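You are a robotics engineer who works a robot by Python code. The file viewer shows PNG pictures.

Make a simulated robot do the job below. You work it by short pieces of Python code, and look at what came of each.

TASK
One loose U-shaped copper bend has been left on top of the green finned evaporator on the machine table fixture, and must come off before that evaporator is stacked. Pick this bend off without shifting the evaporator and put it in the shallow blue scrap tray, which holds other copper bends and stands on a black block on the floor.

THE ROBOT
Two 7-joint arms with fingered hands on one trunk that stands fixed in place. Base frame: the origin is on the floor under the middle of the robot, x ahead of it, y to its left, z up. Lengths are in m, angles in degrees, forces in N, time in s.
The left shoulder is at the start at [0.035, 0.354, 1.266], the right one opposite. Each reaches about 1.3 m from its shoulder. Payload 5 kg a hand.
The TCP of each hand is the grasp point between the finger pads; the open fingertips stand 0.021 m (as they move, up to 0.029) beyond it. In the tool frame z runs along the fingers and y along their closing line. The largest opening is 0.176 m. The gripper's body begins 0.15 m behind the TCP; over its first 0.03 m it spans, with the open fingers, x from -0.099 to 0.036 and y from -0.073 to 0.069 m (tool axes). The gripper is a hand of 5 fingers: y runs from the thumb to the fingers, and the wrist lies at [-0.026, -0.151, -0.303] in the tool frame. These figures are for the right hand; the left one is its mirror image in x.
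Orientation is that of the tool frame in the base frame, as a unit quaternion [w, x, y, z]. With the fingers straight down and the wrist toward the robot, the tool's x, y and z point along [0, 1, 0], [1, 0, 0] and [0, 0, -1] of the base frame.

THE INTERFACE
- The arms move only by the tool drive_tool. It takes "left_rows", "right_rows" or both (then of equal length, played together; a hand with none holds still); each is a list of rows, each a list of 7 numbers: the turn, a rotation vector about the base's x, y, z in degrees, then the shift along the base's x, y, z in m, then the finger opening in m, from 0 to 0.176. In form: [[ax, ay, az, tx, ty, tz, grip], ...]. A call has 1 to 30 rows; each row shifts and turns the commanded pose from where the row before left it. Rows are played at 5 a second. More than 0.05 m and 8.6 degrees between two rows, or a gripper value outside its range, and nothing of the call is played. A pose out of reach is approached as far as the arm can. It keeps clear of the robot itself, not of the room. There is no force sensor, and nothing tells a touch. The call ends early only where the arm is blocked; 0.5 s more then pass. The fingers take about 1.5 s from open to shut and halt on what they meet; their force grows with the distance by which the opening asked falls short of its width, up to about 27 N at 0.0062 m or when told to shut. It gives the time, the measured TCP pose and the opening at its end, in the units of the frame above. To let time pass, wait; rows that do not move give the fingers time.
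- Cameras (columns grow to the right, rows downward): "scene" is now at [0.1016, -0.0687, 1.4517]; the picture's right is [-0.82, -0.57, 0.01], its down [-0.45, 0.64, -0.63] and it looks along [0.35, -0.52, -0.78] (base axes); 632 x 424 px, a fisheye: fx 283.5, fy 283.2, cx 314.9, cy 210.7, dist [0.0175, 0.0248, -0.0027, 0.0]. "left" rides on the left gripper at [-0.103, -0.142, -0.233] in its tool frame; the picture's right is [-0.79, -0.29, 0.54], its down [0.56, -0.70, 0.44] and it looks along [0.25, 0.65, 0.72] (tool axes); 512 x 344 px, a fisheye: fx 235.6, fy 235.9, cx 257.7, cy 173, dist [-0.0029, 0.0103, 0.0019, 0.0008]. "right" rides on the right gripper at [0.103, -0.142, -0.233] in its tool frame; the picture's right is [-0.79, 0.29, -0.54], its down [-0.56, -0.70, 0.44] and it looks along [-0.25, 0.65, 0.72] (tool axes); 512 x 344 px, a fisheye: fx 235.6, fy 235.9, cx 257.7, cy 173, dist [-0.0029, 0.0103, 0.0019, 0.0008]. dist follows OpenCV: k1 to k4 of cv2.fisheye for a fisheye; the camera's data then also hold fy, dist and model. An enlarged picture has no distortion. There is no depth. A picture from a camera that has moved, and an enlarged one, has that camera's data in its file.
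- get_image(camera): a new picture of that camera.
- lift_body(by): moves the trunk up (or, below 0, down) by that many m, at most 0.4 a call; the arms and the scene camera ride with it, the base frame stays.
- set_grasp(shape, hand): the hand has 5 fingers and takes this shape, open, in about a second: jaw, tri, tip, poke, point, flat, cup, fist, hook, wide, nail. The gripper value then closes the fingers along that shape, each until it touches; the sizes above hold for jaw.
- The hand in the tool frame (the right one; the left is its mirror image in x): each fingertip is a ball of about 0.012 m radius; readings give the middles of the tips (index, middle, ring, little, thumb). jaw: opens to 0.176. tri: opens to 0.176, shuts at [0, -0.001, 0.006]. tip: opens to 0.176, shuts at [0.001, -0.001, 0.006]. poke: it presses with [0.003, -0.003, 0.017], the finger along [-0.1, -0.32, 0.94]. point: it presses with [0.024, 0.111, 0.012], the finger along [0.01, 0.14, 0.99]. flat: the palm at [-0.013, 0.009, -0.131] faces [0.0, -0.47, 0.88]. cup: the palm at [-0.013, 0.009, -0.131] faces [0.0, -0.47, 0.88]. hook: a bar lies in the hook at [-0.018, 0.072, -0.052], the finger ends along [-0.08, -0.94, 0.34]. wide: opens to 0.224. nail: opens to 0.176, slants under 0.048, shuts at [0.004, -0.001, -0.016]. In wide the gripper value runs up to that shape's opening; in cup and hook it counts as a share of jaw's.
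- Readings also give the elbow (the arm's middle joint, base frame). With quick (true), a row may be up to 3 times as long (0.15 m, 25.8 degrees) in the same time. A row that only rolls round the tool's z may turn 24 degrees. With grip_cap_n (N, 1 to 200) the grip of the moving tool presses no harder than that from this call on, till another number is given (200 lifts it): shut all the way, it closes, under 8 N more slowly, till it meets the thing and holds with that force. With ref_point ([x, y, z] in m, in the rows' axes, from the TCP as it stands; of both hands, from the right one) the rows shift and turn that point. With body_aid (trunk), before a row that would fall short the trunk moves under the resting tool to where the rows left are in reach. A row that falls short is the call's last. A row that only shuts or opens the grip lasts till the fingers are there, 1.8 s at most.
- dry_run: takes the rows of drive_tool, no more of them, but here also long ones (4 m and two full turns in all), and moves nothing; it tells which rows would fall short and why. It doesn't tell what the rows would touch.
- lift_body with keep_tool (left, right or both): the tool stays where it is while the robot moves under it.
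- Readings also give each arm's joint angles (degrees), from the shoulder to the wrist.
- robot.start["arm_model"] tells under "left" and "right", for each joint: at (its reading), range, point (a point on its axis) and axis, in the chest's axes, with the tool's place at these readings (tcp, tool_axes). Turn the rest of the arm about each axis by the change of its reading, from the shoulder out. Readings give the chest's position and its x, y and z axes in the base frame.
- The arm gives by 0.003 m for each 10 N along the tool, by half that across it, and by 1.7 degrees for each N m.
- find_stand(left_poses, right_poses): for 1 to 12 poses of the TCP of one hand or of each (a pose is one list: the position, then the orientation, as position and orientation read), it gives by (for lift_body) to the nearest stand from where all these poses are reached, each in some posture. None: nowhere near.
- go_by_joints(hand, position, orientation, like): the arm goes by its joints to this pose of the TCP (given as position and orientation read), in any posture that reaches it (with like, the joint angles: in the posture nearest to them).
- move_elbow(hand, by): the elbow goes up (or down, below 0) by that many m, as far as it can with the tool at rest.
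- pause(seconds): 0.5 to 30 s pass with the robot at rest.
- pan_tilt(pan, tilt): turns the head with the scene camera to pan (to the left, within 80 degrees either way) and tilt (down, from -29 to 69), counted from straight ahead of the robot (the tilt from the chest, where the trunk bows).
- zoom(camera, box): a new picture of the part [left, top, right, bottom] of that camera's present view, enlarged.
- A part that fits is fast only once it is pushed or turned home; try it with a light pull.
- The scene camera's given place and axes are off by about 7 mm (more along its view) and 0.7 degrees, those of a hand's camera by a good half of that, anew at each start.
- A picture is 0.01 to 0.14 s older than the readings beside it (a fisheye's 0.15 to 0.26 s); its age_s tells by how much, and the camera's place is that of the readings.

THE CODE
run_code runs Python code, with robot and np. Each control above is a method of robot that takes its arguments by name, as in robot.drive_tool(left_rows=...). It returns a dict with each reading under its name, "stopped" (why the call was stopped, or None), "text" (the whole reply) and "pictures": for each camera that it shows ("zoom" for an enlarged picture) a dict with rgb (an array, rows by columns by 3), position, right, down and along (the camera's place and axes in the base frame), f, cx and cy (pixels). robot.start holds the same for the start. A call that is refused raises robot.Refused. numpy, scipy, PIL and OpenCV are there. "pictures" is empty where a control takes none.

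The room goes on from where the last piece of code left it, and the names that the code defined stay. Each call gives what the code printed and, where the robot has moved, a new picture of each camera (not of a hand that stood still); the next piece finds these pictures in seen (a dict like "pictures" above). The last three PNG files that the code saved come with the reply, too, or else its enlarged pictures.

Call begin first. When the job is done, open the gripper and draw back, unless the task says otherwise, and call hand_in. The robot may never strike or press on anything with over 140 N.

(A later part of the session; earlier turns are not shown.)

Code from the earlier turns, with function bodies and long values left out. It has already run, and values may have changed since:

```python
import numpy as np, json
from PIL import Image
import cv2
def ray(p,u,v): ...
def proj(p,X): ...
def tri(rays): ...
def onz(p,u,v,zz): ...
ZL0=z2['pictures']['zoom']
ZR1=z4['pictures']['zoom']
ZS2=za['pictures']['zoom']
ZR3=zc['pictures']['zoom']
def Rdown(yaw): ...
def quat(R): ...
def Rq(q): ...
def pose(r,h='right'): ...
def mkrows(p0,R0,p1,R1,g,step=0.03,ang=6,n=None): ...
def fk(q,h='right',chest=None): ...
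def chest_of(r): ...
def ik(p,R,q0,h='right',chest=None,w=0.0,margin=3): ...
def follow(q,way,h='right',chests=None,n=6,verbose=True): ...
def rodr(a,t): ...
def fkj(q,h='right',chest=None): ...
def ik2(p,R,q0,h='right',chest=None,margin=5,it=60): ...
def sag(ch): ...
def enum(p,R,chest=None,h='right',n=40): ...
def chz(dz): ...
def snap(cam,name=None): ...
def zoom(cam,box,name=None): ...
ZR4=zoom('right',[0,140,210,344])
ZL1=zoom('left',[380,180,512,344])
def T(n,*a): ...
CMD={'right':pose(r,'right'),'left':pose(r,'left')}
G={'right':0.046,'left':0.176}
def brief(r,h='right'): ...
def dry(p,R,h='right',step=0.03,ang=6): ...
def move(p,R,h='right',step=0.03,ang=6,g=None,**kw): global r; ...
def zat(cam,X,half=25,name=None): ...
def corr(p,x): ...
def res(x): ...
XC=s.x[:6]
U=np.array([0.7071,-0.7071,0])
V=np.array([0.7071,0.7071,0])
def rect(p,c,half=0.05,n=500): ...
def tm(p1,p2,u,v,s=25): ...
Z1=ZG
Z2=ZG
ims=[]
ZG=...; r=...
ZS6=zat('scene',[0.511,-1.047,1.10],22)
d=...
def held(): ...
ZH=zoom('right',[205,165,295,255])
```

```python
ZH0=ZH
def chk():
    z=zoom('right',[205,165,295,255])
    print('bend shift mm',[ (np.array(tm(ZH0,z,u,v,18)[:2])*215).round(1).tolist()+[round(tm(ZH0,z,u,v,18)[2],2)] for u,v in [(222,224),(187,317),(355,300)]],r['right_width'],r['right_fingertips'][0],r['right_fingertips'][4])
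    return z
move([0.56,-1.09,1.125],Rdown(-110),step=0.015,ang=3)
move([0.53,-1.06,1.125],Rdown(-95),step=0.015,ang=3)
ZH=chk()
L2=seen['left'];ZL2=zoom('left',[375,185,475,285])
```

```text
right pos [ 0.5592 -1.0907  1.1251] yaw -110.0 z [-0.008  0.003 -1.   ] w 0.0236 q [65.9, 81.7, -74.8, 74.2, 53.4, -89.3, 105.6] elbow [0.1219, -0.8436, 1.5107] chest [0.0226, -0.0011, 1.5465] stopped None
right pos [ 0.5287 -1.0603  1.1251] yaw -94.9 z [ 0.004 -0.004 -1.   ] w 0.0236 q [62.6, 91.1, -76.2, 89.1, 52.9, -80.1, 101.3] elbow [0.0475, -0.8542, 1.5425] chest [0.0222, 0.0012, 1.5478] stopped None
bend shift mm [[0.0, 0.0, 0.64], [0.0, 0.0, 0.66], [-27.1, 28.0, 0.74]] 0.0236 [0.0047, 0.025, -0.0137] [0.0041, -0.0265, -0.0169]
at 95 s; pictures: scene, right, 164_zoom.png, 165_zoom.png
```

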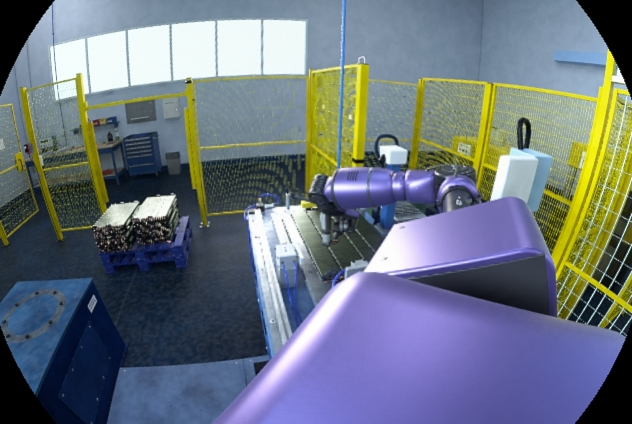

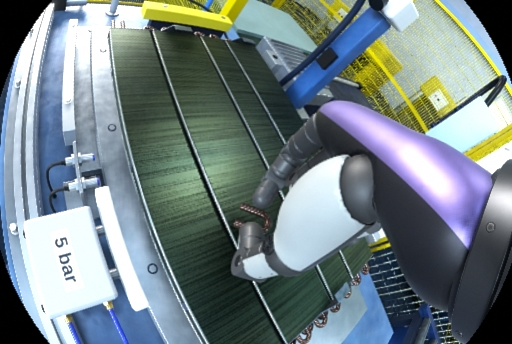

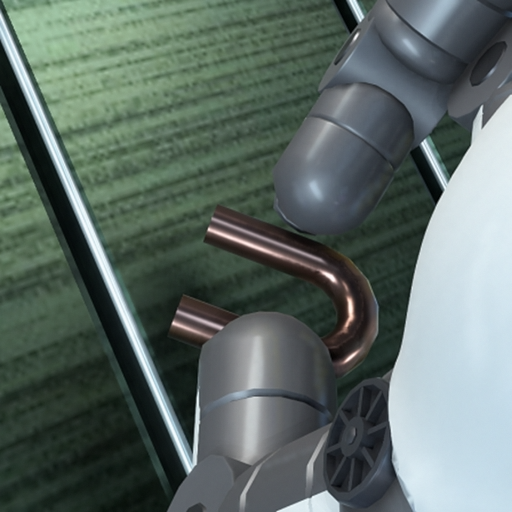

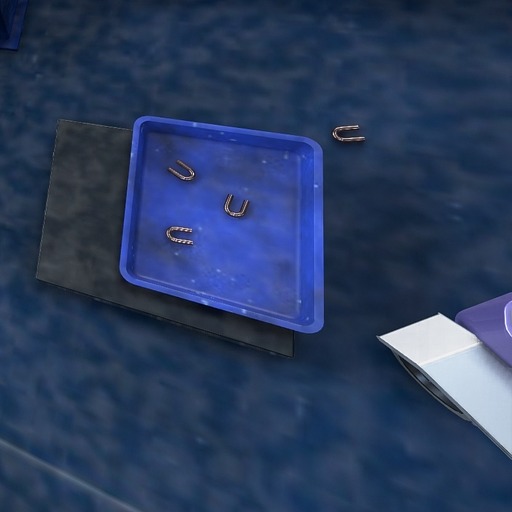

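```python
TC=[T('c1',(ZL2,319,143),(ZL0,319,242),(ZR1,354,329),(ZR4,210,74)),
T('c2',(ZL2,136,119),(ZR1,348,209),(ZR4,207,31)),
T('c3',(ZL2,122,276),(ZL0,131,378),(ZR1,8,207),(ZR4,94,35)),
T('c4',(ZL2,320,330),(ZL0,276,482),(ZR4,91,89))]
print(np.mean(TC,0))
for n,a,b,c in [('b1',(182,171),(213,246),(281,256)),('b2',(236,206),(249,301),(231,297)),('b3',(179,236),(195,327),(153,260)),('floor',(347,134),(377,218),(422,371))]:
    T(n,(ZL2,*a),(ZL0,*b),(ZR1,*c))
T('block corner',(ZL2,37,279),(ZL0,70,350))
T('block corner',(ZL2,58,120),(ZR1,341,166))
T('bumper FL',(ZL2,378,337),(ZL1,107,236));T('bumper FL2',(ZL2,440,314),(ZL1,124,230))
def Rlean(yaw,lean,az):
    # lean the fingers toward azimuth az
    ax=np.array([np.sin(np.radians(az)),-np.cos(np.radians(az)),0])
    return rodr(ax,np.radians(lean))@Rdown(yaw)
print(Rlean(45,20,45)[:,2])
for tgt in ([0.56,0.25,0.10],[0.62,0.22,0.10]):
  for yaw in (20,45,70):
    for lean in (0,15,25):
        print(tgt,yaw,lean,robot.find_stand(right_poses=[tgt+quat(Rlean(yaw,lean,45))])['text'])
```

```text
c1 [0.647  0.1039 0.1185] [0.0036 0.0036 0.0027 0.0024]
c2 [0.8431 0.3125 0.1147] [0.0035 0.0055 0.002 ]
c3 [0.5776 0.5539 0.1246] [0.0016 0.0064 0.0024 0.0068]
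c4 [0.3871 0.3468 0.1259] [0.0007 0.0059 0.0054]
[0.6137 0.3293 0.1209]
b1 [0.7131 0.3131 0.0795] [0.0023 0.0006 0.0023]
b2 [0.612  0.2865 0.0809] [0.0013 0.0023 0.0015]
b3 [0.6083 0.409  0.0794] [0.0032 0.0017 0.0024]
floor [0.6548 0.0121 0.0049] [0.0034 0.001  0.0035]
block corner [0.6502 0.7037 0.0617] [0.0037 0.0037]
block corner [0.9384 0.4356 0.0665] [0.0033 0.0033]
bumper FL [0.3491 0.2845 0.1152] [0.0013 0.0013]
bumper FL2 [0.3498 0.1919 0.1217] [0.0002 0.0002]
[ 0.2418  0.2418 -0.9397]
[0.56, 0.25, 0.1] 20 0 by: -0.7
[0.56, 0.25, 0.1] 20 15 by: -0.7
[0.56, 0.25, 0.1] 20 25 by: None
[0.56, 0.25, 0.1] 45 0 by: -0.7
[0.56, 0.25, 0.1] 45 15 by: -0.7
[0.56, 0.25, 0.1] 45 25 by: None
[0.56, 0.25, 0.1] 70 0 by: -0.7
[0.56, 0.25, 0.1] 70 15 by: -0.7
[0.56, 0.25, 0.1] 70 25 by: None
[0.62, 0.22, 0.1] 20 0 by: -0.7
[0.62, 0.22, 0.1] 20 15 by: -0.7
[0.62, 0.22, 0.1] 20 25 by: -0.6
[0.62, 0.22, 0.1] 45 0 by: -0.7
[0.62, 0.22, 0.1] 45 15 by: -0.7
[0.62, 0.22, 0.1] 45 25 by: -0.7
[0.62, 0.22, 0.1] 70 0 by: -0.7
[0.62, 0.22, 0.1] 70 15 by: -0.7
[0.62, 0.22, 0.1] 70 25 by: -0.7
at 95 s; pictures: scene
```

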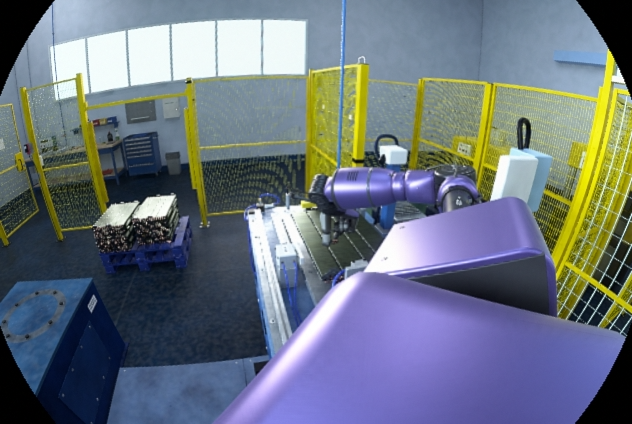

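```python
def go(p,R,h='right',step=0.02,ang=3):
    p0,R0=pose(r,h);d=robot.dry_run(**{h+'_rows':mkrows(p0,R0,p,R,G[h],0.045,8)})
    if 'every row is in reach' not in d['text']:
        print('DRY:',d['text']);return False
    move(p,R,h,step,ang);return not r.get('stopped')
ok=go([0.56,-1.05,1.28],Rdown(-85),step=0.015)
ZE1=zoom('scene',[290,195,400,295])
ok=ok and go([0.82,-0.68,1.30],Rdown(-45))
ZH=chk()
```

```text
right pos [ 0.5565 -1.0506  1.2789] yaw -85.0 z [-0.004 -0.    -1.   ] w 0.0247 q [69.3, 92.2, -65.2, 90.4, 54.2, -88.8, 82.5] elbow [0.0407, -0.8528, 1.5564] chest [0.0222, 0.0009, 1.5478] stopped None
right pos [ 0.8184 -0.6808  1.3017] yaw -44.7 z [-0.004 -0.002 -1.   ] w 0.0247 q [80.4, 64.4, -68.9, 96.3, 51.0, -91.2, 71.0] elbow [0.2646, -0.7905, 1.5135] chest [0.0217, -0.0003, 1.5428] stopped None
bend shift mm [[0.0, -4.4, 0.53], [5.9, -20.4, 0.56], [0.0, -0.2, 0.64]] 0.0247 [0.0053, 0.0239, -0.0146] [0.0025, -0.0279, -0.0164]
at 103 s; pictures: scene, right, 188_zoom.png, 191_zoom.png
```

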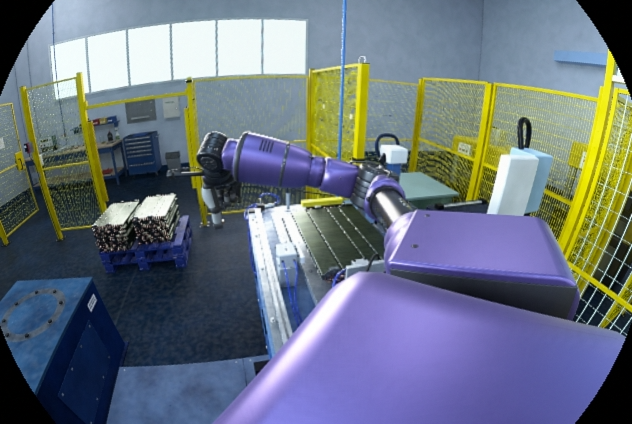

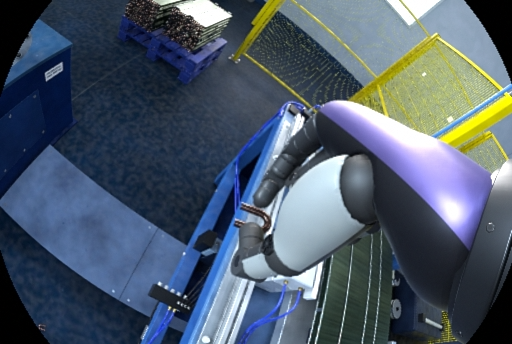

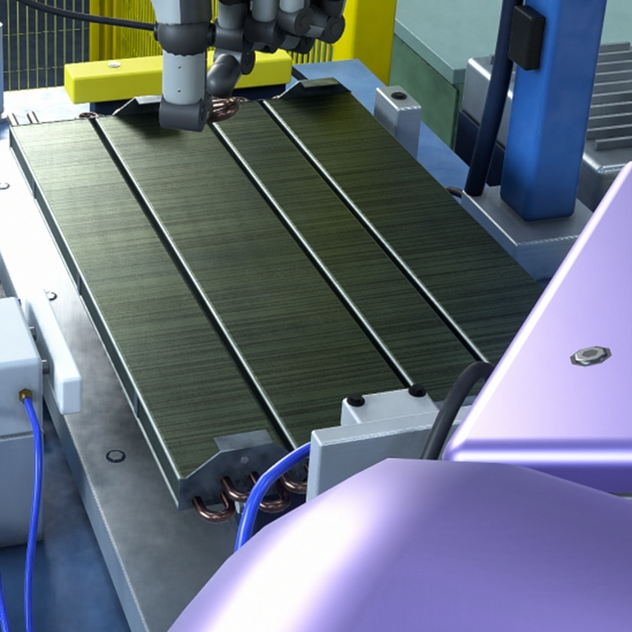

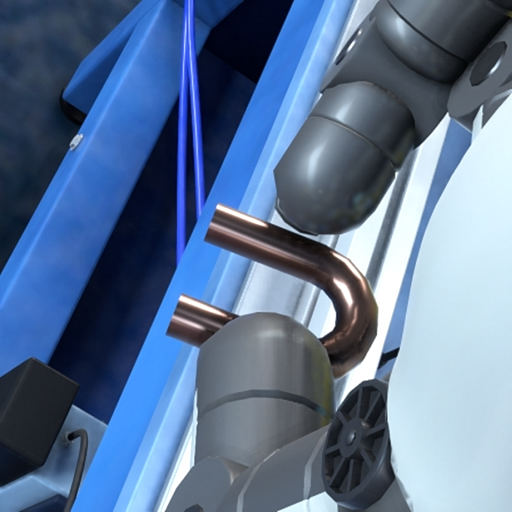

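```python
ok=go([0.84,-0.22,1.22],Rdown(0))
ok=ok and go([0.68,0.18,1.05],Rdown(35))
ok=ok and go([0.60,0.33,0.92],Rdown(45))
ZH=chk()
robot.pan_tilt(pan=-20,tilt=40);
```

```text
right pos [ 0.8392 -0.2189  1.2209] yaw 0.4 z [ 0.001 -0.001 -1.   ] w 0.0251 q [77.5, 38.2, -74.3, 103.2, 48.6, -81.7, 62.1] elbow [0.4266, -0.6348, 1.4595] chest [0.0221, 0.0007, 1.541] stopped None
right pos [0.6759 0.1821 1.0508] yaw 35.4 z [ 0.006  0.008 -1.   ] w 0.0247 q [68.1, 8.0, -86.7, 95.4, 37.3, -69.0, 56.2] elbow [0.4855, -0.3891, 1.3586] chest [0.0217, -0.0004, 1.5418] stopped None
right pos [0.5971 0.3304 0.9213] yaw 45.1 z [ 0.005  0.002 -1.   ] w 0.0247 q [59.2, -7.7, -93.3, 77.6, 30.4, -59.0, 51.8] elbow [0.4386, -0.2505, 1.2893] chest [0.0217, -0.001, 1.5414] stopped None
bend shift mm [[0.5, -4.1, 0.54], [-0.3, -4.8, 0.6], [-28.2, -44.8, 0.66]] 0.0247 [0.004, 0.0237, -0.015] [0.0027, -0.0282, -0.0171]
at 118 s; pictures: scene, right, 199_zoom.png
```

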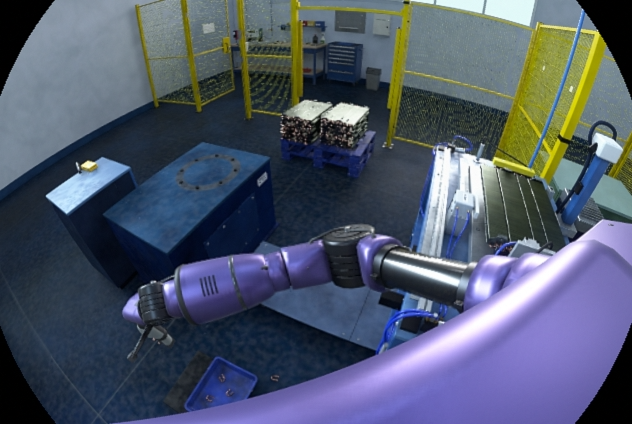

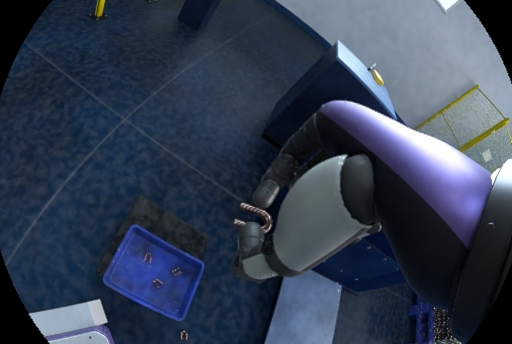

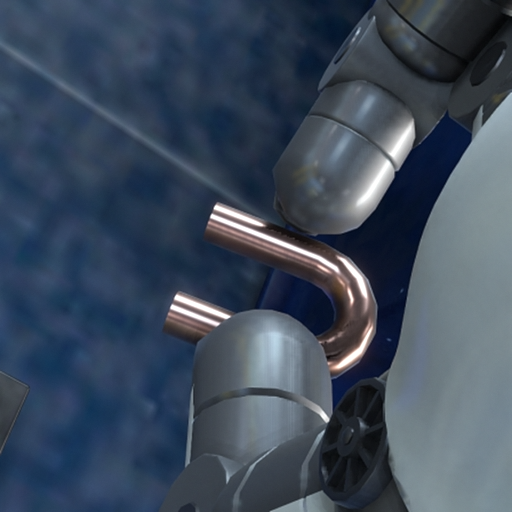

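```python
robot.pan_tilt(pan=80,tilt=25);S8=snap('scene')
r=robot.lift_body(by=-0.3);print(r['text'])
S9=snap('scene')
Image.fromarray(np.hstack([S8['rgb'],S9['rgb']])).save('a.png')
robot.pan_tilt(pan=-40,tilt=40)
CMD={'right':pose(r,'right'),'left':pose(r,'left')}
ZH=chk();Image.fromarray(ZH['rgb']).save('b.png')
```

```text
clock: 124.7
left_position: [0.5783, 0.7812, 1.1517]
left_orientation: [0.0, 0.707, 0.707, 0.0]
left_width: 0.1758
left_shape: jaw
left_fingertips: [[-0.0109, 0.0998, 0.006], [0.0194, 0.0997, 0.0062], [0.0476, 0.1008, 0.0002], [0.0753, 0.0987, -0.0317], [-0.0001, -0.1011, 0.0035]]
left_joint angles: [66.5, 102.7, -41.4, 108.0, -83.6, 71.3, -170.1]
left_elbow: [-0.0274, 0.8475, 1.3087]
right_position: [0.595, 0.3314, 0.6222]
right_orientation: [0.0, 0.381, 0.924, 0.001]
right_width: 0.0247
right_shape: nail
right_fingertips: [[0.004, 0.0237, -0.015], [-0.015, -0.0054, -0.0996], [-0.0446, -0.0086, -0.1116], [-0.0644, -0.0122, -0.1213], [0.0027, -0.0282, -0.0171]]
right_joint angles: [41.0, -11.0, -68.3, 79.4, 13.2, -68.9, 28.5]
right_elbow: [0.3416, -0.2243, 0.8657]
trunk travel left (down, up): [-0.401, 0.4]
chest position: [0.0345, 0.0004, 1.242]
chest axes: [[0.9965, 0.0, -0.0837], [0.0, 1.0, -0.0001], [0.0837, 0.0001, 0.9965]]
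head pan, tilt: [79.9, 25.1]
bend shift mm [[15.1, 3.6, 0.58], [21.4, -12.2, 0.61], [3.1, -1.5, 0.63]] 0.0247 [0.004, 0.0237, -0.015] [0.0027, -0.0282, -0.0171]
at 127 s; pictures: scene, right, left, a.png, b.png
```

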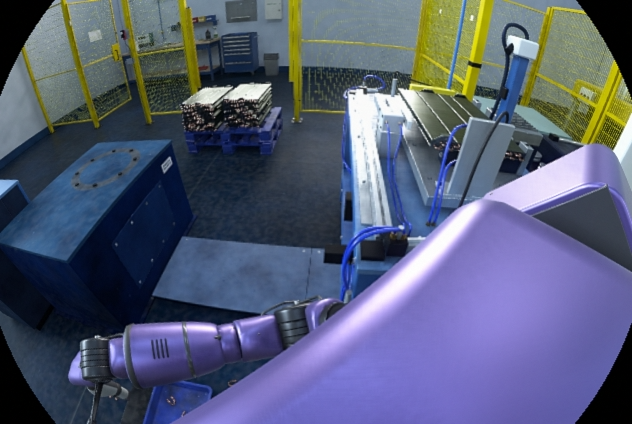

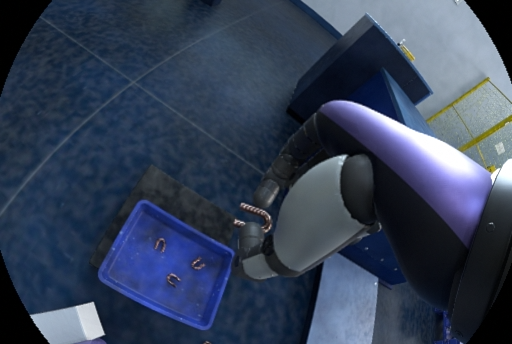

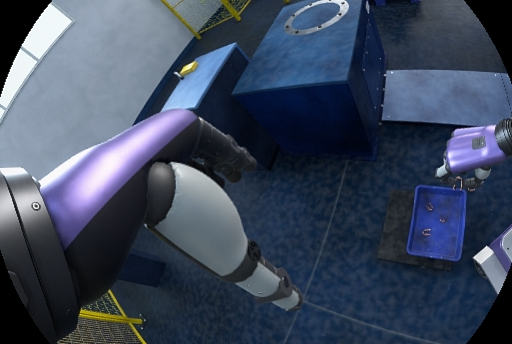

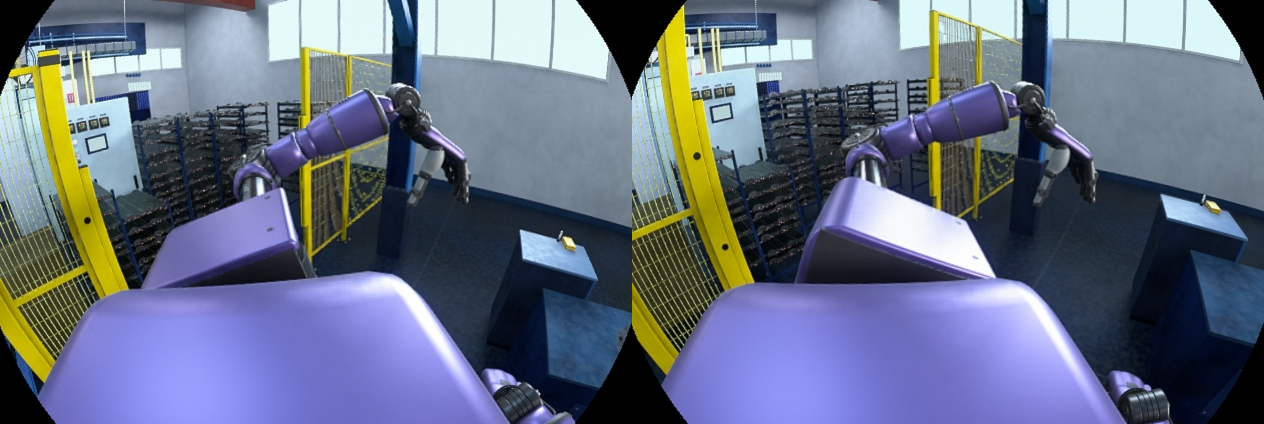

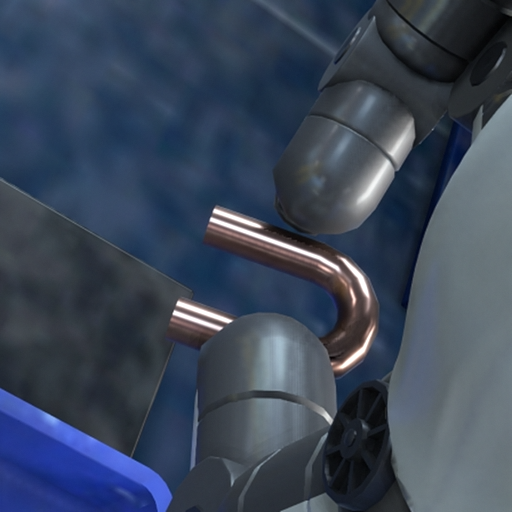

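```python
T('nb groove1',(ZR3,127,357),(ZR4,172,313));T('nb groove2',(ZR3,65,392),(ZR4,135,333))
T('nb corner',(ZR3,178,320),(ZR4,215,284))
CH=sag(chest_of(r));q=np.array(r['right_joint angles']);print(fkj(q)[0],r['right_position'])
corner=np.array([0.368,-0.396])
def tabdist(X):
    d=X[:2]-corner;a=d@U;b=-(d@V)   # inside if a>0 and b>0
    return np.linalg.norm([max(0,-a),max(0,-b),max(0,X[2]-0.92)])
for cz,cx,pitch in [(0.95,0.06,8),(0.90,0.07,10),(0.85,0.08,12),(0.85,0.14,20)]:
    ch=(np.array([cx+0.018,0,cz]),rodr(np.array([0,1.,0]),np.radians(pitch)))
    qq,e=ik2(np.array([0.59,0.345,0.09]),Rdown(45),q,chest=ch);Pj=fkj(qq,chest=ch)[2]
    print(cz,qq.round(),round(e,4),Pj[3].round(2),'clear',min(tabdist(Pj[1]*(1-s)+Pj[3]*s) for s in np.linspace(0,1,20)).round(3))
print(robot.find_stand(right_poses=[[0.59,0.345,0.09]+quat(Rdown(45))])['text'])
```

```text
nb groove1 [-0.037  -0.5528  0.5047] [0.0012 0.0012]
nb groove2 [-0.1008 -0.5009  0.4531] [0.0014 0.0014]
nb corner [ 0.1094 -0.6079  0.7959] [0.0044 0.0044]
[0.5953 0.3318 0.622 ] [0.595, 0.3314, 0.6222]
Traceback (most recent call last):
  File "code39", line 11, in <module>
    print(cz,qq.round(),round(e,4),Pj[3].round(2),'clear',min(tabdist(Pj[1]*(1-s)+Pj[3]*s) for s in np.linspace(0,1,20)).round(3))
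                                                          ~~~^^^^^^^^^^^^^^^^^^^^^^^^^^^^^^^^^^^^^^^^^^^^^^^^^^^^^^^^^^^
  File "code39", line 11, in <genexpr>
    print(cz,qq.round(),round(e,4),Pj[3].round(2),'clear',min(tabdist(Pj[1]*(1-s)+Pj[3]*s) for s in np.linspace(0,1,20)).round(3))
                                                              ~~~~~~~^^^^^^^^^^^^^^^^^^^^^
  File "code39", line 6, in tabdist
    d=X[:2]-corner;a=d@U;b=-(d@V)   # inside if a>0 and b>0
                     ~^~
ValueError: matmul: Input operand 1 has a mismatch in its core dimension 0, with gufunc signature (n?,k),(k,m?)->(n?,m?) (size 3 is different from 2)
at 127 s; pictures: none, as the robot has not moved
```

```python
def tabdist(X):
    d=X[:2]-corner;a=d@U[:2];b=-(d@V[:2])
    return np.linalg.norm([max(0,-a),max(0,-b),max(0,X[2]-0.92)])
for cz,cx,pitch in [(0.95,0.06,8),(0.90,0.07,10),(0.85,0.08,12),(0.85,0.14,20)]:
    ch=(np.array([cx+0.018,0,cz]),rodr(np.array([0,1.,0]),np.radians(pitch)))
    qq,e=ik2(np.array([0.59,0.345,0.09]),Rdown(45),q,chest=ch);Pj=fkj(qq,chest=ch)[2]
    print(cz,qq.round(),round(e,4),Pj[3].round(2),'clear',round(min(tabdist(Pj[1]*(1-s)+Pj[3]*s) for s in np.linspace(0,1,20)),3))
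print(robot.find_stand(right_poses=[[0.59,0.345,0.09]+quat(Rdown(45))])['text'])
ok=go([0.595,0.34,0.52],Rdown(45),step=0.015)
r=robot.lift_body(by=-0.18);brief(r);print(r['chest axes'],r['trunk travel left (down, up)'])
CMD={'right':pose(r,'right'),'left':pose(r,'left')}
ZH=zoom('right',[205,165,295,255])
```

```text
0.95 [ 36. -17. -73.  49.   4. -42.  32.] 0.0001 [ 0.31 -0.17  0.54] clear 0.21
0.9 [ 37. -14. -72.  60.   4. -49.  31.] 0.0 [ 0.32 -0.2   0.49] clear 0.191
0.85 [ 39. -13. -72.  68.   4. -57.  31.] 0.0 [ 0.33 -0.21  0.43] clear 0.177
0.85 [ 42. -12. -72.  74.  -1. -60.  32.] 0.0 [ 0.35 -0.22  0.41] clear 0.154
by: -0.4
right pos [0.5965 0.3389 0.5207] yaw 45.2 z [-0.002  0.001 -1.   ] w 0.0247 q [49.7, -10.3, -86.7, 67.7, 20.0, -54.1, 43.3] elbow [0.3882, -0.2282, 0.9016] chest [0.0345, 0.0004, 1.2419] stopped None
right pos [0.596  0.34   0.3398] yaw 45.0 z [-0.002  0.001 -1.   ] w 0.0244 q [36.1, -15.0, -61.5, 71.8, 1.4, -60.8, 20.9] elbow [0.2828, -0.1904, 0.6351] chest [0.0679, -0.0002, 1.0626] stopped None
[[0.9761, 0.0, -0.2174], [0.0, 1.0, 0.0], [0.2174, 0.0, 0.9761]] [-0.221, 0.58]
at 132 s; pictures: scene, right, left, 213_zoom.png
```

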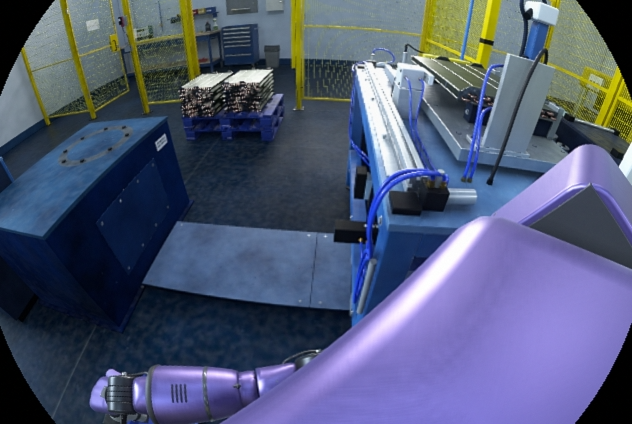

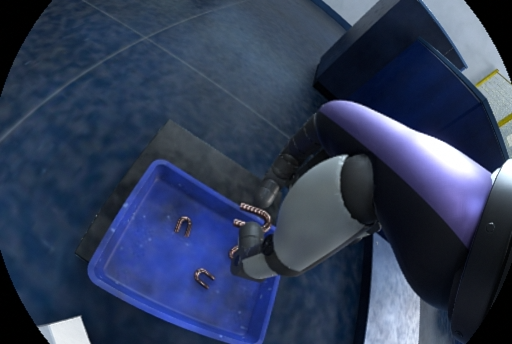

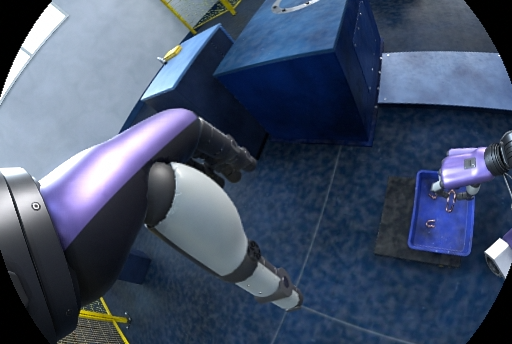

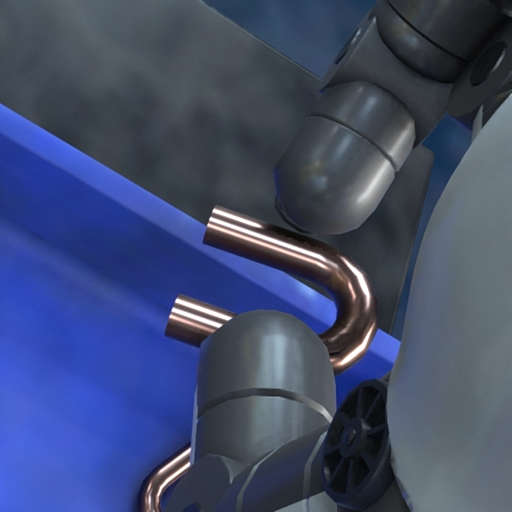

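```python
r=robot.lift_body(by=-0.13);brief(r);print(r['chest axes'],r['trunk travel left (down, up)'])
CMD={'right':pose(r,'right'),'left':pose(r,'left')}
ZT1=zoom('right',[110,150,300,340]);ZTL1=zat('left',[0.6,0.33,0.12],55)
d=dry([0.59,0.345,0.09],Rdown(45),step=0.015)
```

```text
right pos [0.5953 0.3381 0.2099] yaw 45.1 z [ 0.001 -0.003 -1.   ] w 0.0242 q [61.4, -8.9, -86.4, 76.1, 13.6, -60.7, 46.2] elbow [0.4279, -0.2423, 0.5609] chest [0.1024, 0.0007, 0.9316] stopped None
[[0.9313, -0.0001, -0.3644], [0.0, 1.0, -0.0005], [0.3644, 0.0004, 0.9313]] [-0.091, 0.71]
every row is in reach
right fingertips at the last pose, as now bent (base frame): [[0.605, 0.366, 0.103], [0.598, 0.332, 0.189], [0.616, 0.309, 0.201], [0.628, 0.293, 0.21], [0.57, 0.328, 0.106]]
at 134 s; pictures: scene, right, left, 216_zoom.png, 218_zoom.png
```

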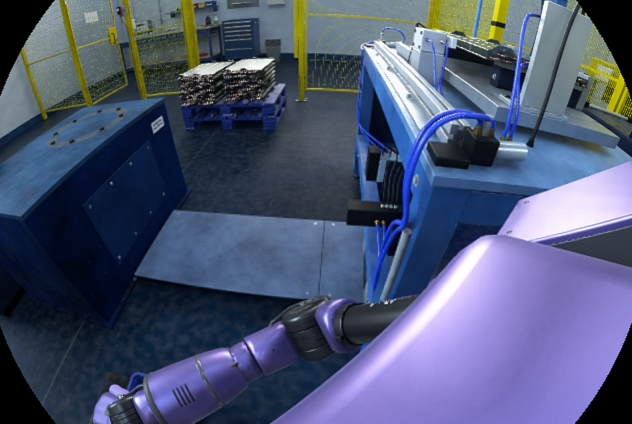

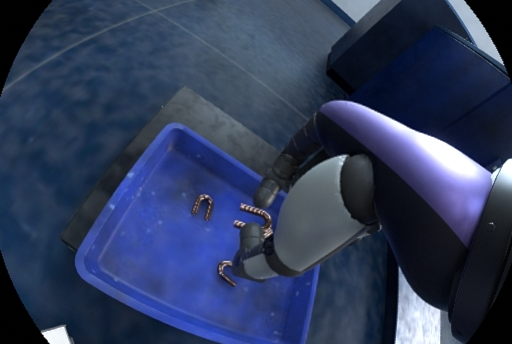

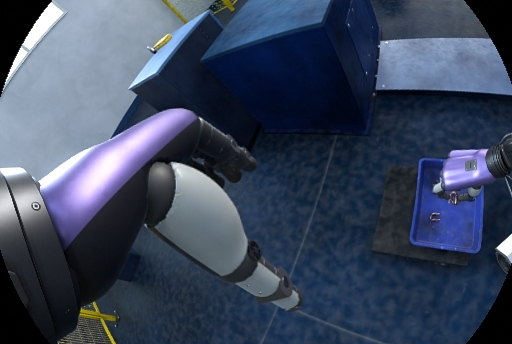

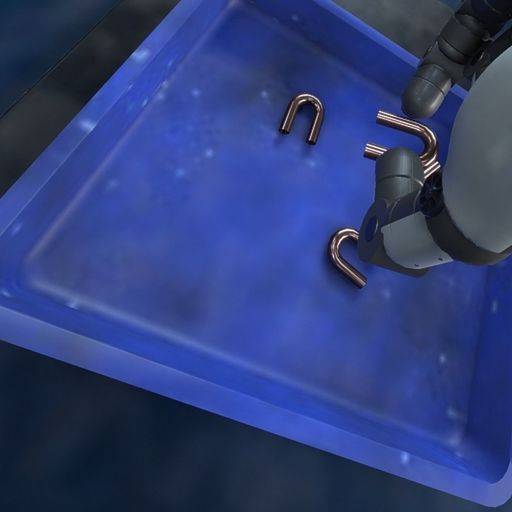

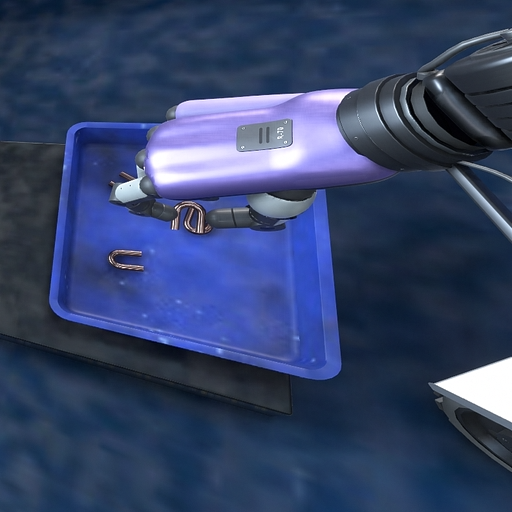

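```python
g=corr(ZT1,XC)
a=T('b3 tip1',(g,285,132),(ZTL1,143,268));b=T('b3 tip2',(g,312,143),(ZTL1,143,253));print(np.linalg.norm(a-b))
for zz in (0.07,0.08,0.09): print(zz,np.linalg.norm(onz(g,285,132,zz)-onz(g,312,143,zz)))
print('b3',onz(g,303,115,0.08),'b2',onz(g,352,255,0.08))
for uv in [(25,282),(462,445),(232,5)]: print('floor corner',onz(g,*uv,0.076))
T('held tip',(g,378,117),(ZTL1,175,228));T('held tip',(g,366,150),(ZTL1,201,231));print(r['right_position'])
```

```text
b3 tip1 [0.5818 0.3956 0.0721] [0.0007 0.0007]
b3 tip2 [0.6006 0.3798 0.077 ] [0.0008 0.0008]
0.025023457529447925
0.07 0.026131651921763747
0.08 0.025432274319148882
0.09 0.024732896716534048
b3 [0.5993 0.405  0.08  ] b2 [0.6056 0.2814 0.08  ]
floor corner [0.4059 0.3408 0.076 ]
floor corner [0.6504 0.1198 0.076 ]
floor corner [0.565  0.5214 0.076 ]
held tip [0.5914 0.3622 0.2   ] [0.0007 0.0007]
held tip [0.5741 0.3435 0.201 ] [0.0008 0.0008]
[0.5953, 0.3381, 0.2099]
at 134 s; pictures: none, as the robot has not moved
```

```python
ok=go([0.572,0.343,0.14],Rdown(45),step=0.012)
ok=ok and go([0.572,0.343,0.092],Rdown(45),step=0.006)
r=robot.pause(seconds=0.6);brief(r);print(r['right_fingertips'])
ZT2=zoom('right',[170,140,320,290]);ZTL2=zat('left',[0.58,0.34,0.09],25)
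```

```text
right pos [0.5737 0.344  0.1396] yaw 45.1 z [ 0.002 -0.001 -1.   ] w 0.0242 q [57.4, -10.4, -88.6, 69.2, 9.2, -54.8, 48.0] elbow [0.3963, -0.2269, 0.5413] chest [0.1024, -0.0008, 0.9308] stopped None
right pos [0.5727 0.3441 0.0919] yaw 45.0 z [ 0.003  0.001 -1.   ] w 0.0241 q [55.6, -12.0, -89.7, 62.0, 7.4, -49.1, 48.8] elbow [0.3846, -0.2171, 0.532] chest [0.1023, -0.0008, 0.9308] stopped None
right pos [0.5731 0.3443 0.0915] yaw 45.0 z [ 0.003  0.001 -1.   ] w 0.0242 q [55.6, -12.1, -89.7, 61.9, 7.4, -49.0, 48.8] elbow [0.3846, -0.2171, 0.532] chest [0.1024, -0.0008, 0.9308] stopped None
[[0.0045, 0.0237, -0.0141], [-0.015, -0.0054, -0.0996], [-0.0446, -0.0086, -0.1116], [-0.0644, -0.0122, -0.1213], [0.0034, -0.0285, -0.0168]]
at 139 s; pictures: scene, right, 226_zoom.png, 228_zoom.png
```

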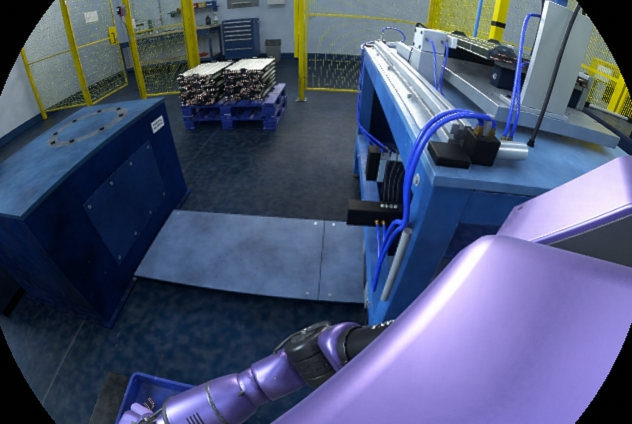

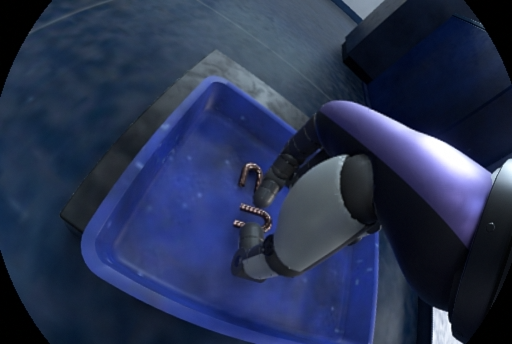

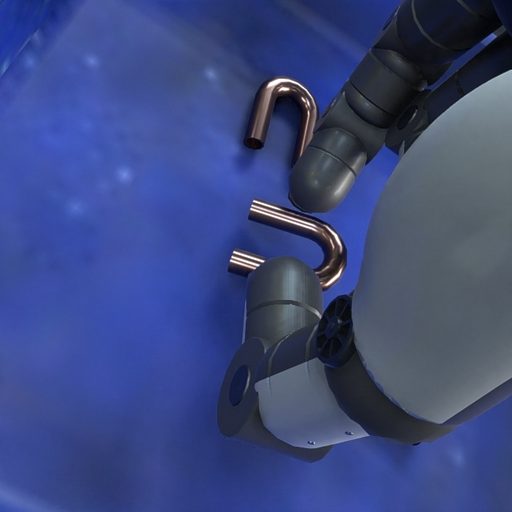

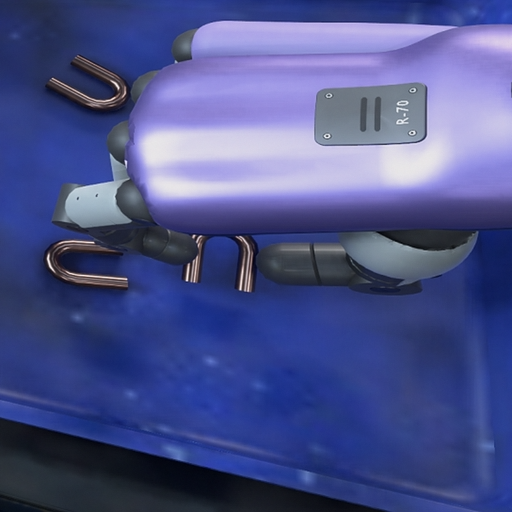

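```python
g=corr(ZT2,XC)
a=T('b3 tip1',(g,254,142),(ZTL2,127,282));b=T('held tip',(g,251,210),(ZTL2,192,281));c=T('held tip',(g,231,262),(ZTL2,244,290))
gap=min(b[2],c[2])-a[2];print('gap',gap)
zz=0.092-float(np.clip(gap,0,0.009));print(zz)
ok=go([0.568,0.339,zz],Rdown(45),step=0.003)
r=robot.pause(seconds=0.5)
G['right']=0.046
r=robot.drive_tool(right_rows=[[0,0,0,0,0,0,w] for w in (0.026,0.031,0.036,0.041,0.046,0.046)]);brief(r)
r=robot.pause(seconds=1.0);brief(r)
ZT3=zoom('right',[170,140,320,290]);ZTL3=zat('left',[0.58,0.34,0.09],25)
```

```text
b3 tip1 [0.5839 0.3967 0.078 ] [0.0002 0.0002]
held tip [0.5688 0.3673 0.079 ] [0.0008 0.0008]
held tip [0.5522 0.349  0.0776] [0.001 0.001]
gap -0.0003687619076430809
0.092
right pos [0.5679 0.3398 0.0917] yaw 45.0 z [ 0.003  0.001 -1.   ] w 0.0242 q [55.3, -11.4, -89.7, 63.2, 6.9, -49.5, 49.0] elbow [0.3811, -0.2168, 0.5303] chest [0.1024, -0.0008, 0.9308] stopped None
right pos [0.5679 0.3398 0.0918] yaw 45.0 z [ 0.003  0.001 -1.   ] w 0.0477 q [55.3, -11.4, -89.7, 63.2, 7.0, -49.5, 49.0] elbow [0.3844, -0.2223, 0.5306] chest [0.1024, -0.0008, 0.9308] stopped None
right pos [0.5679 0.3398 0.0918] yaw 45.0 z [ 0.003  0.001 -1.   ] w 0.0477 q [55.3, -11.4, -89.7, 63.2, 7.0, -49.5, 49.0] elbow [0.3844, -0.2223, 0.5306] chest [0.1024, -0.0008, 0.9308] stopped None
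at 144 s; pictures: scene, right, 235_zoom.png, 237_zoom.png
```

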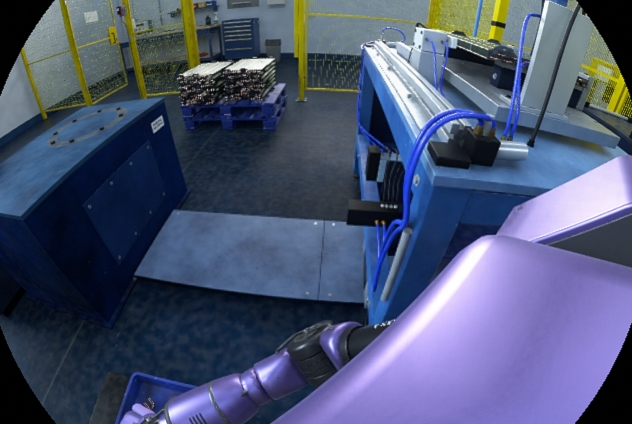

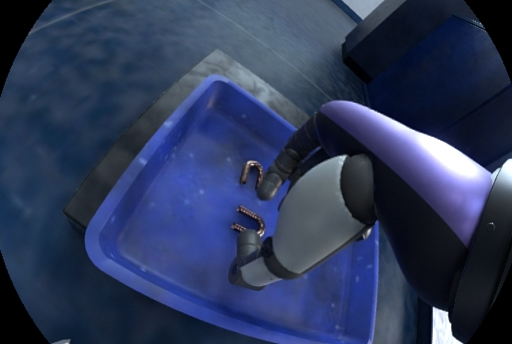

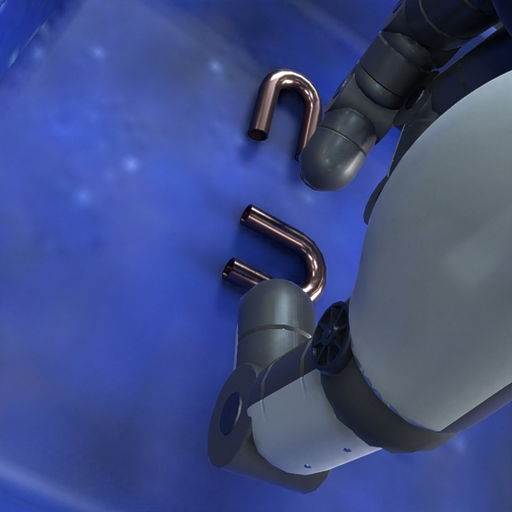

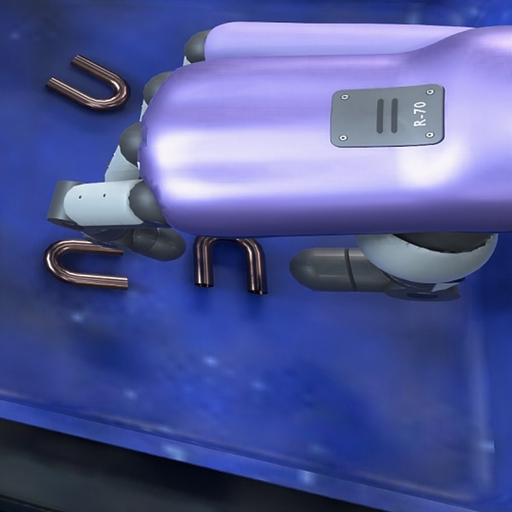

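```python
ok=go([0.568,0.339,0.15],Rdown(45),step=0.01)
ok=ok and go([0.59,0.335,0.23],Rdown(45),step=0.02)
r=robot.lift_body(by=0.33);brief(r)
CMD={'right':pose(r,'right'),'left':pose(r,'left')}
ZT4=zat('right',[0.61,0.33,0.09],75)
```

```text
right pos [0.5686 0.34   0.1496] yaw 45.0 z [ 0.003  0.001 -1.   ] w 0.0478 q [57.6, -9.6, -88.6, 71.7, 9.2, -56.3, 48.3] elbow [0.4006, -0.2345, 0.5369] chest [0.1026, -0.0007, 0.9303] stopped None
right pos [0.5904 0.3354 0.2291] yaw 45.1 z [ 0.002 -0.001 -1.   ] w 0.0478 q [62.2, -8.2, -86.1, 79.2, 14.1, -63.3, 46.5] elbow [0.436, -0.2418, 0.5641] chest [0.1023, -0.0008, 0.931] stopped None
right pos [0.5906 0.3367 0.5579] yaw 45.2 z [-0.002  0.001 -1.   ] w 0.0478 q [33.0, -13.9, -63.6, 70.6, 6.6, -60.9, 22.4] elbow [0.2813, -0.2002, 0.8553] chest [0.0316, 0.0008, 1.2621] stopped None
at 152 s; pictures: scene, right, left, 245_zoom.png
```

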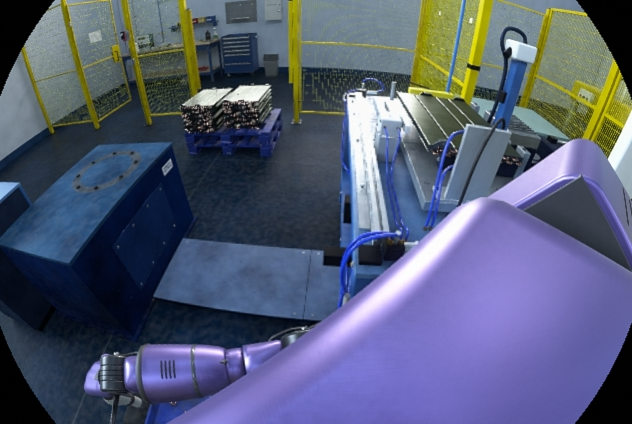

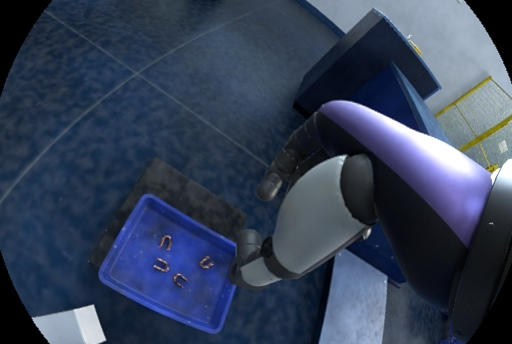

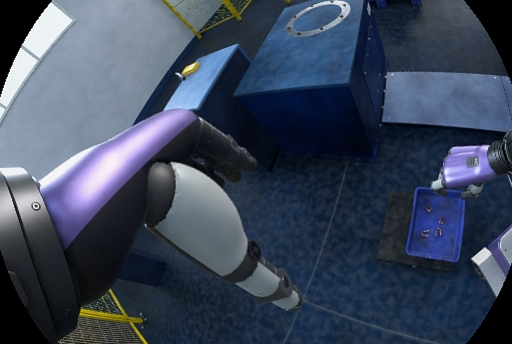

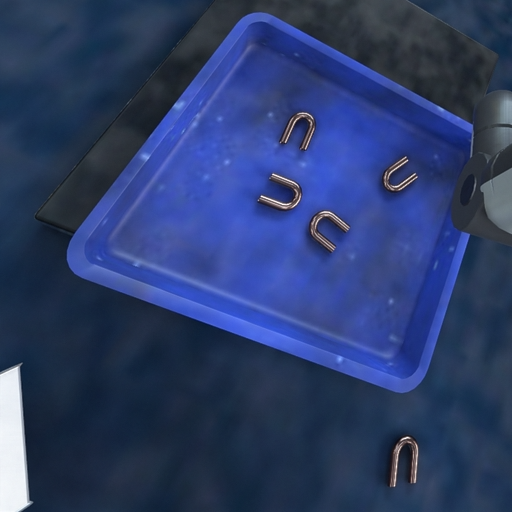

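```python
ok=go([0.70,0.15,0.90],Rdown(30),step=0.03,ang=4)
G['right']=0.176
r=robot.drive_tool(right_rows=[[0,0,0,0,0,0,0.176]]*3,grip_cap_n=200)
r=robot.set_grasp(shape='jaw',hand='right')
r=robot.pan_tilt(pan=-50,tilt=20);brief(r)
ZS9=zoom('scene',[290,100,510,320])
a=ZS2['rgb'];b=ZS9['rgb']
def mt(u,v,s=14,w=30):
    t=a[v-s:v+s,u-s:u+s];m=cv2.matchTemplate(b[v-s-w:v+s+w,u-s-w:u+s+w],t,cv2.TM_CCOEFF_NORMED);_,sc,_,l=cv2.minMaxLoc(m);return l[0]-w,l[1]-w,round(sc,2)
for n,u,v in [('evap near corner',228,398),('evap near right',440,395),('evap far left',140,275),('evap far right',290,274),('fixed plate',297,340),('fixed box',125,352),('fixed stop',463,362),('fixed yellow',165,262)]: print(n,mt(u,v))
Image.fromarray(np.hstack([a[220:480,90:500],b[220:480,90:500]])).resize((1640,520),Image.LANCZOS).save('a.png')
ZF2=zat('left',[0.61,0.33,0.09],50,'b.png')
```

```text
right pos [0.7008 0.1501 0.9009] yaw 30.0 z [-0.005  0.007 -1.   ] w 0.0478 q [70.0, 7.6, -70.4, 100.7, 38.6, -86.1, 51.4] elbow [0.4982, -0.3861, 1.0734] chest [0.0343, 0.0007, 1.2607] stopped None
right pos [0.701  0.1498 0.9012] yaw 29.7 z [ 0.  0. -1.] w 0.1691 q [70.2, 7.4, -70.5, 100.6, 38.4, -86.4, 51.5] elbow [0.4989, -0.3835, 1.0767] chest [0.0343, 0.0008, 1.2607] stopped None
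evap near corner (0, -3, 0.9)
evap near right (0, -3, 0.88)
evap far left (-1, -2, 0.97)
evap far right (-1, -2, 0.99)
fixed plate (-1, -3, 0.91)
fixed box (0, -2, 0.99)
fixed stop (0, -2, 0.98)
fixed yellow (-1, -1, 0.95)
at 164 s; pictures: scene, right, a.png, b.png
```

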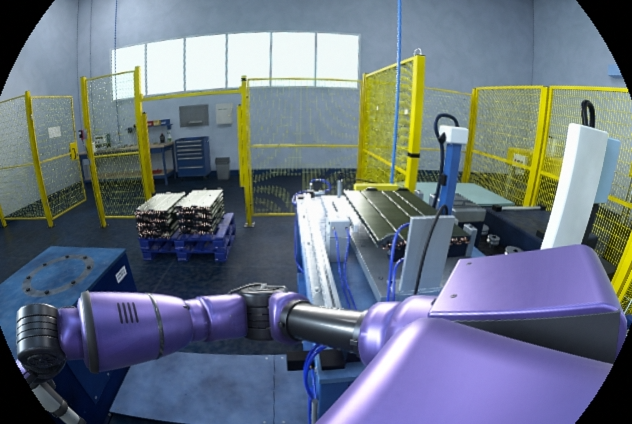

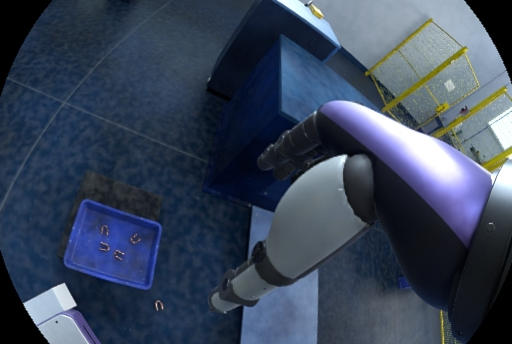

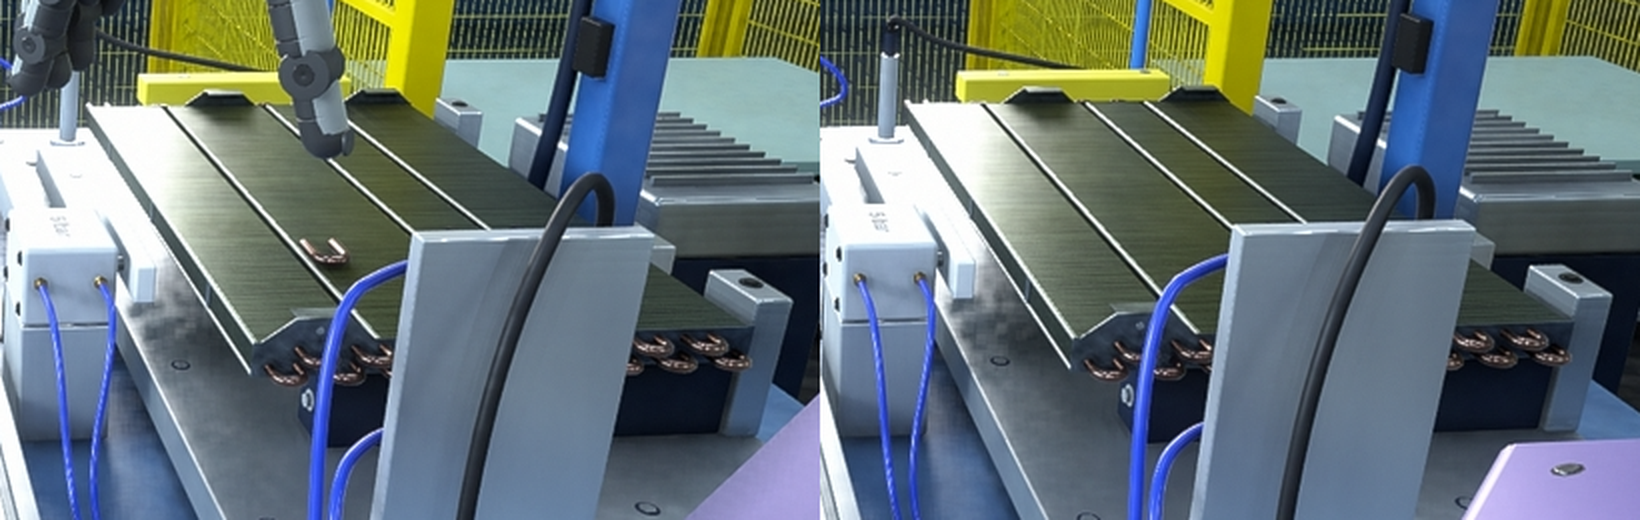

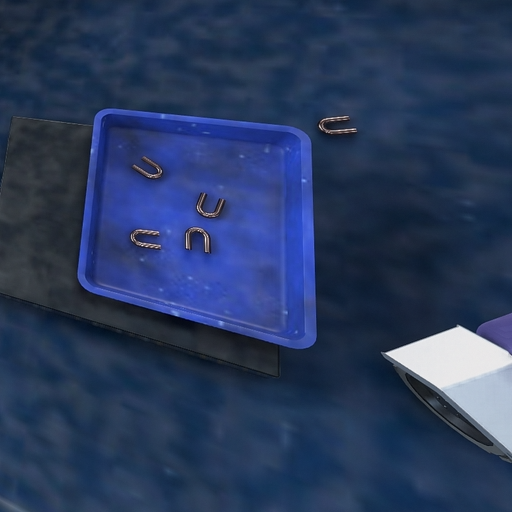

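Request:
hand_in()

```text
Handed in.
```

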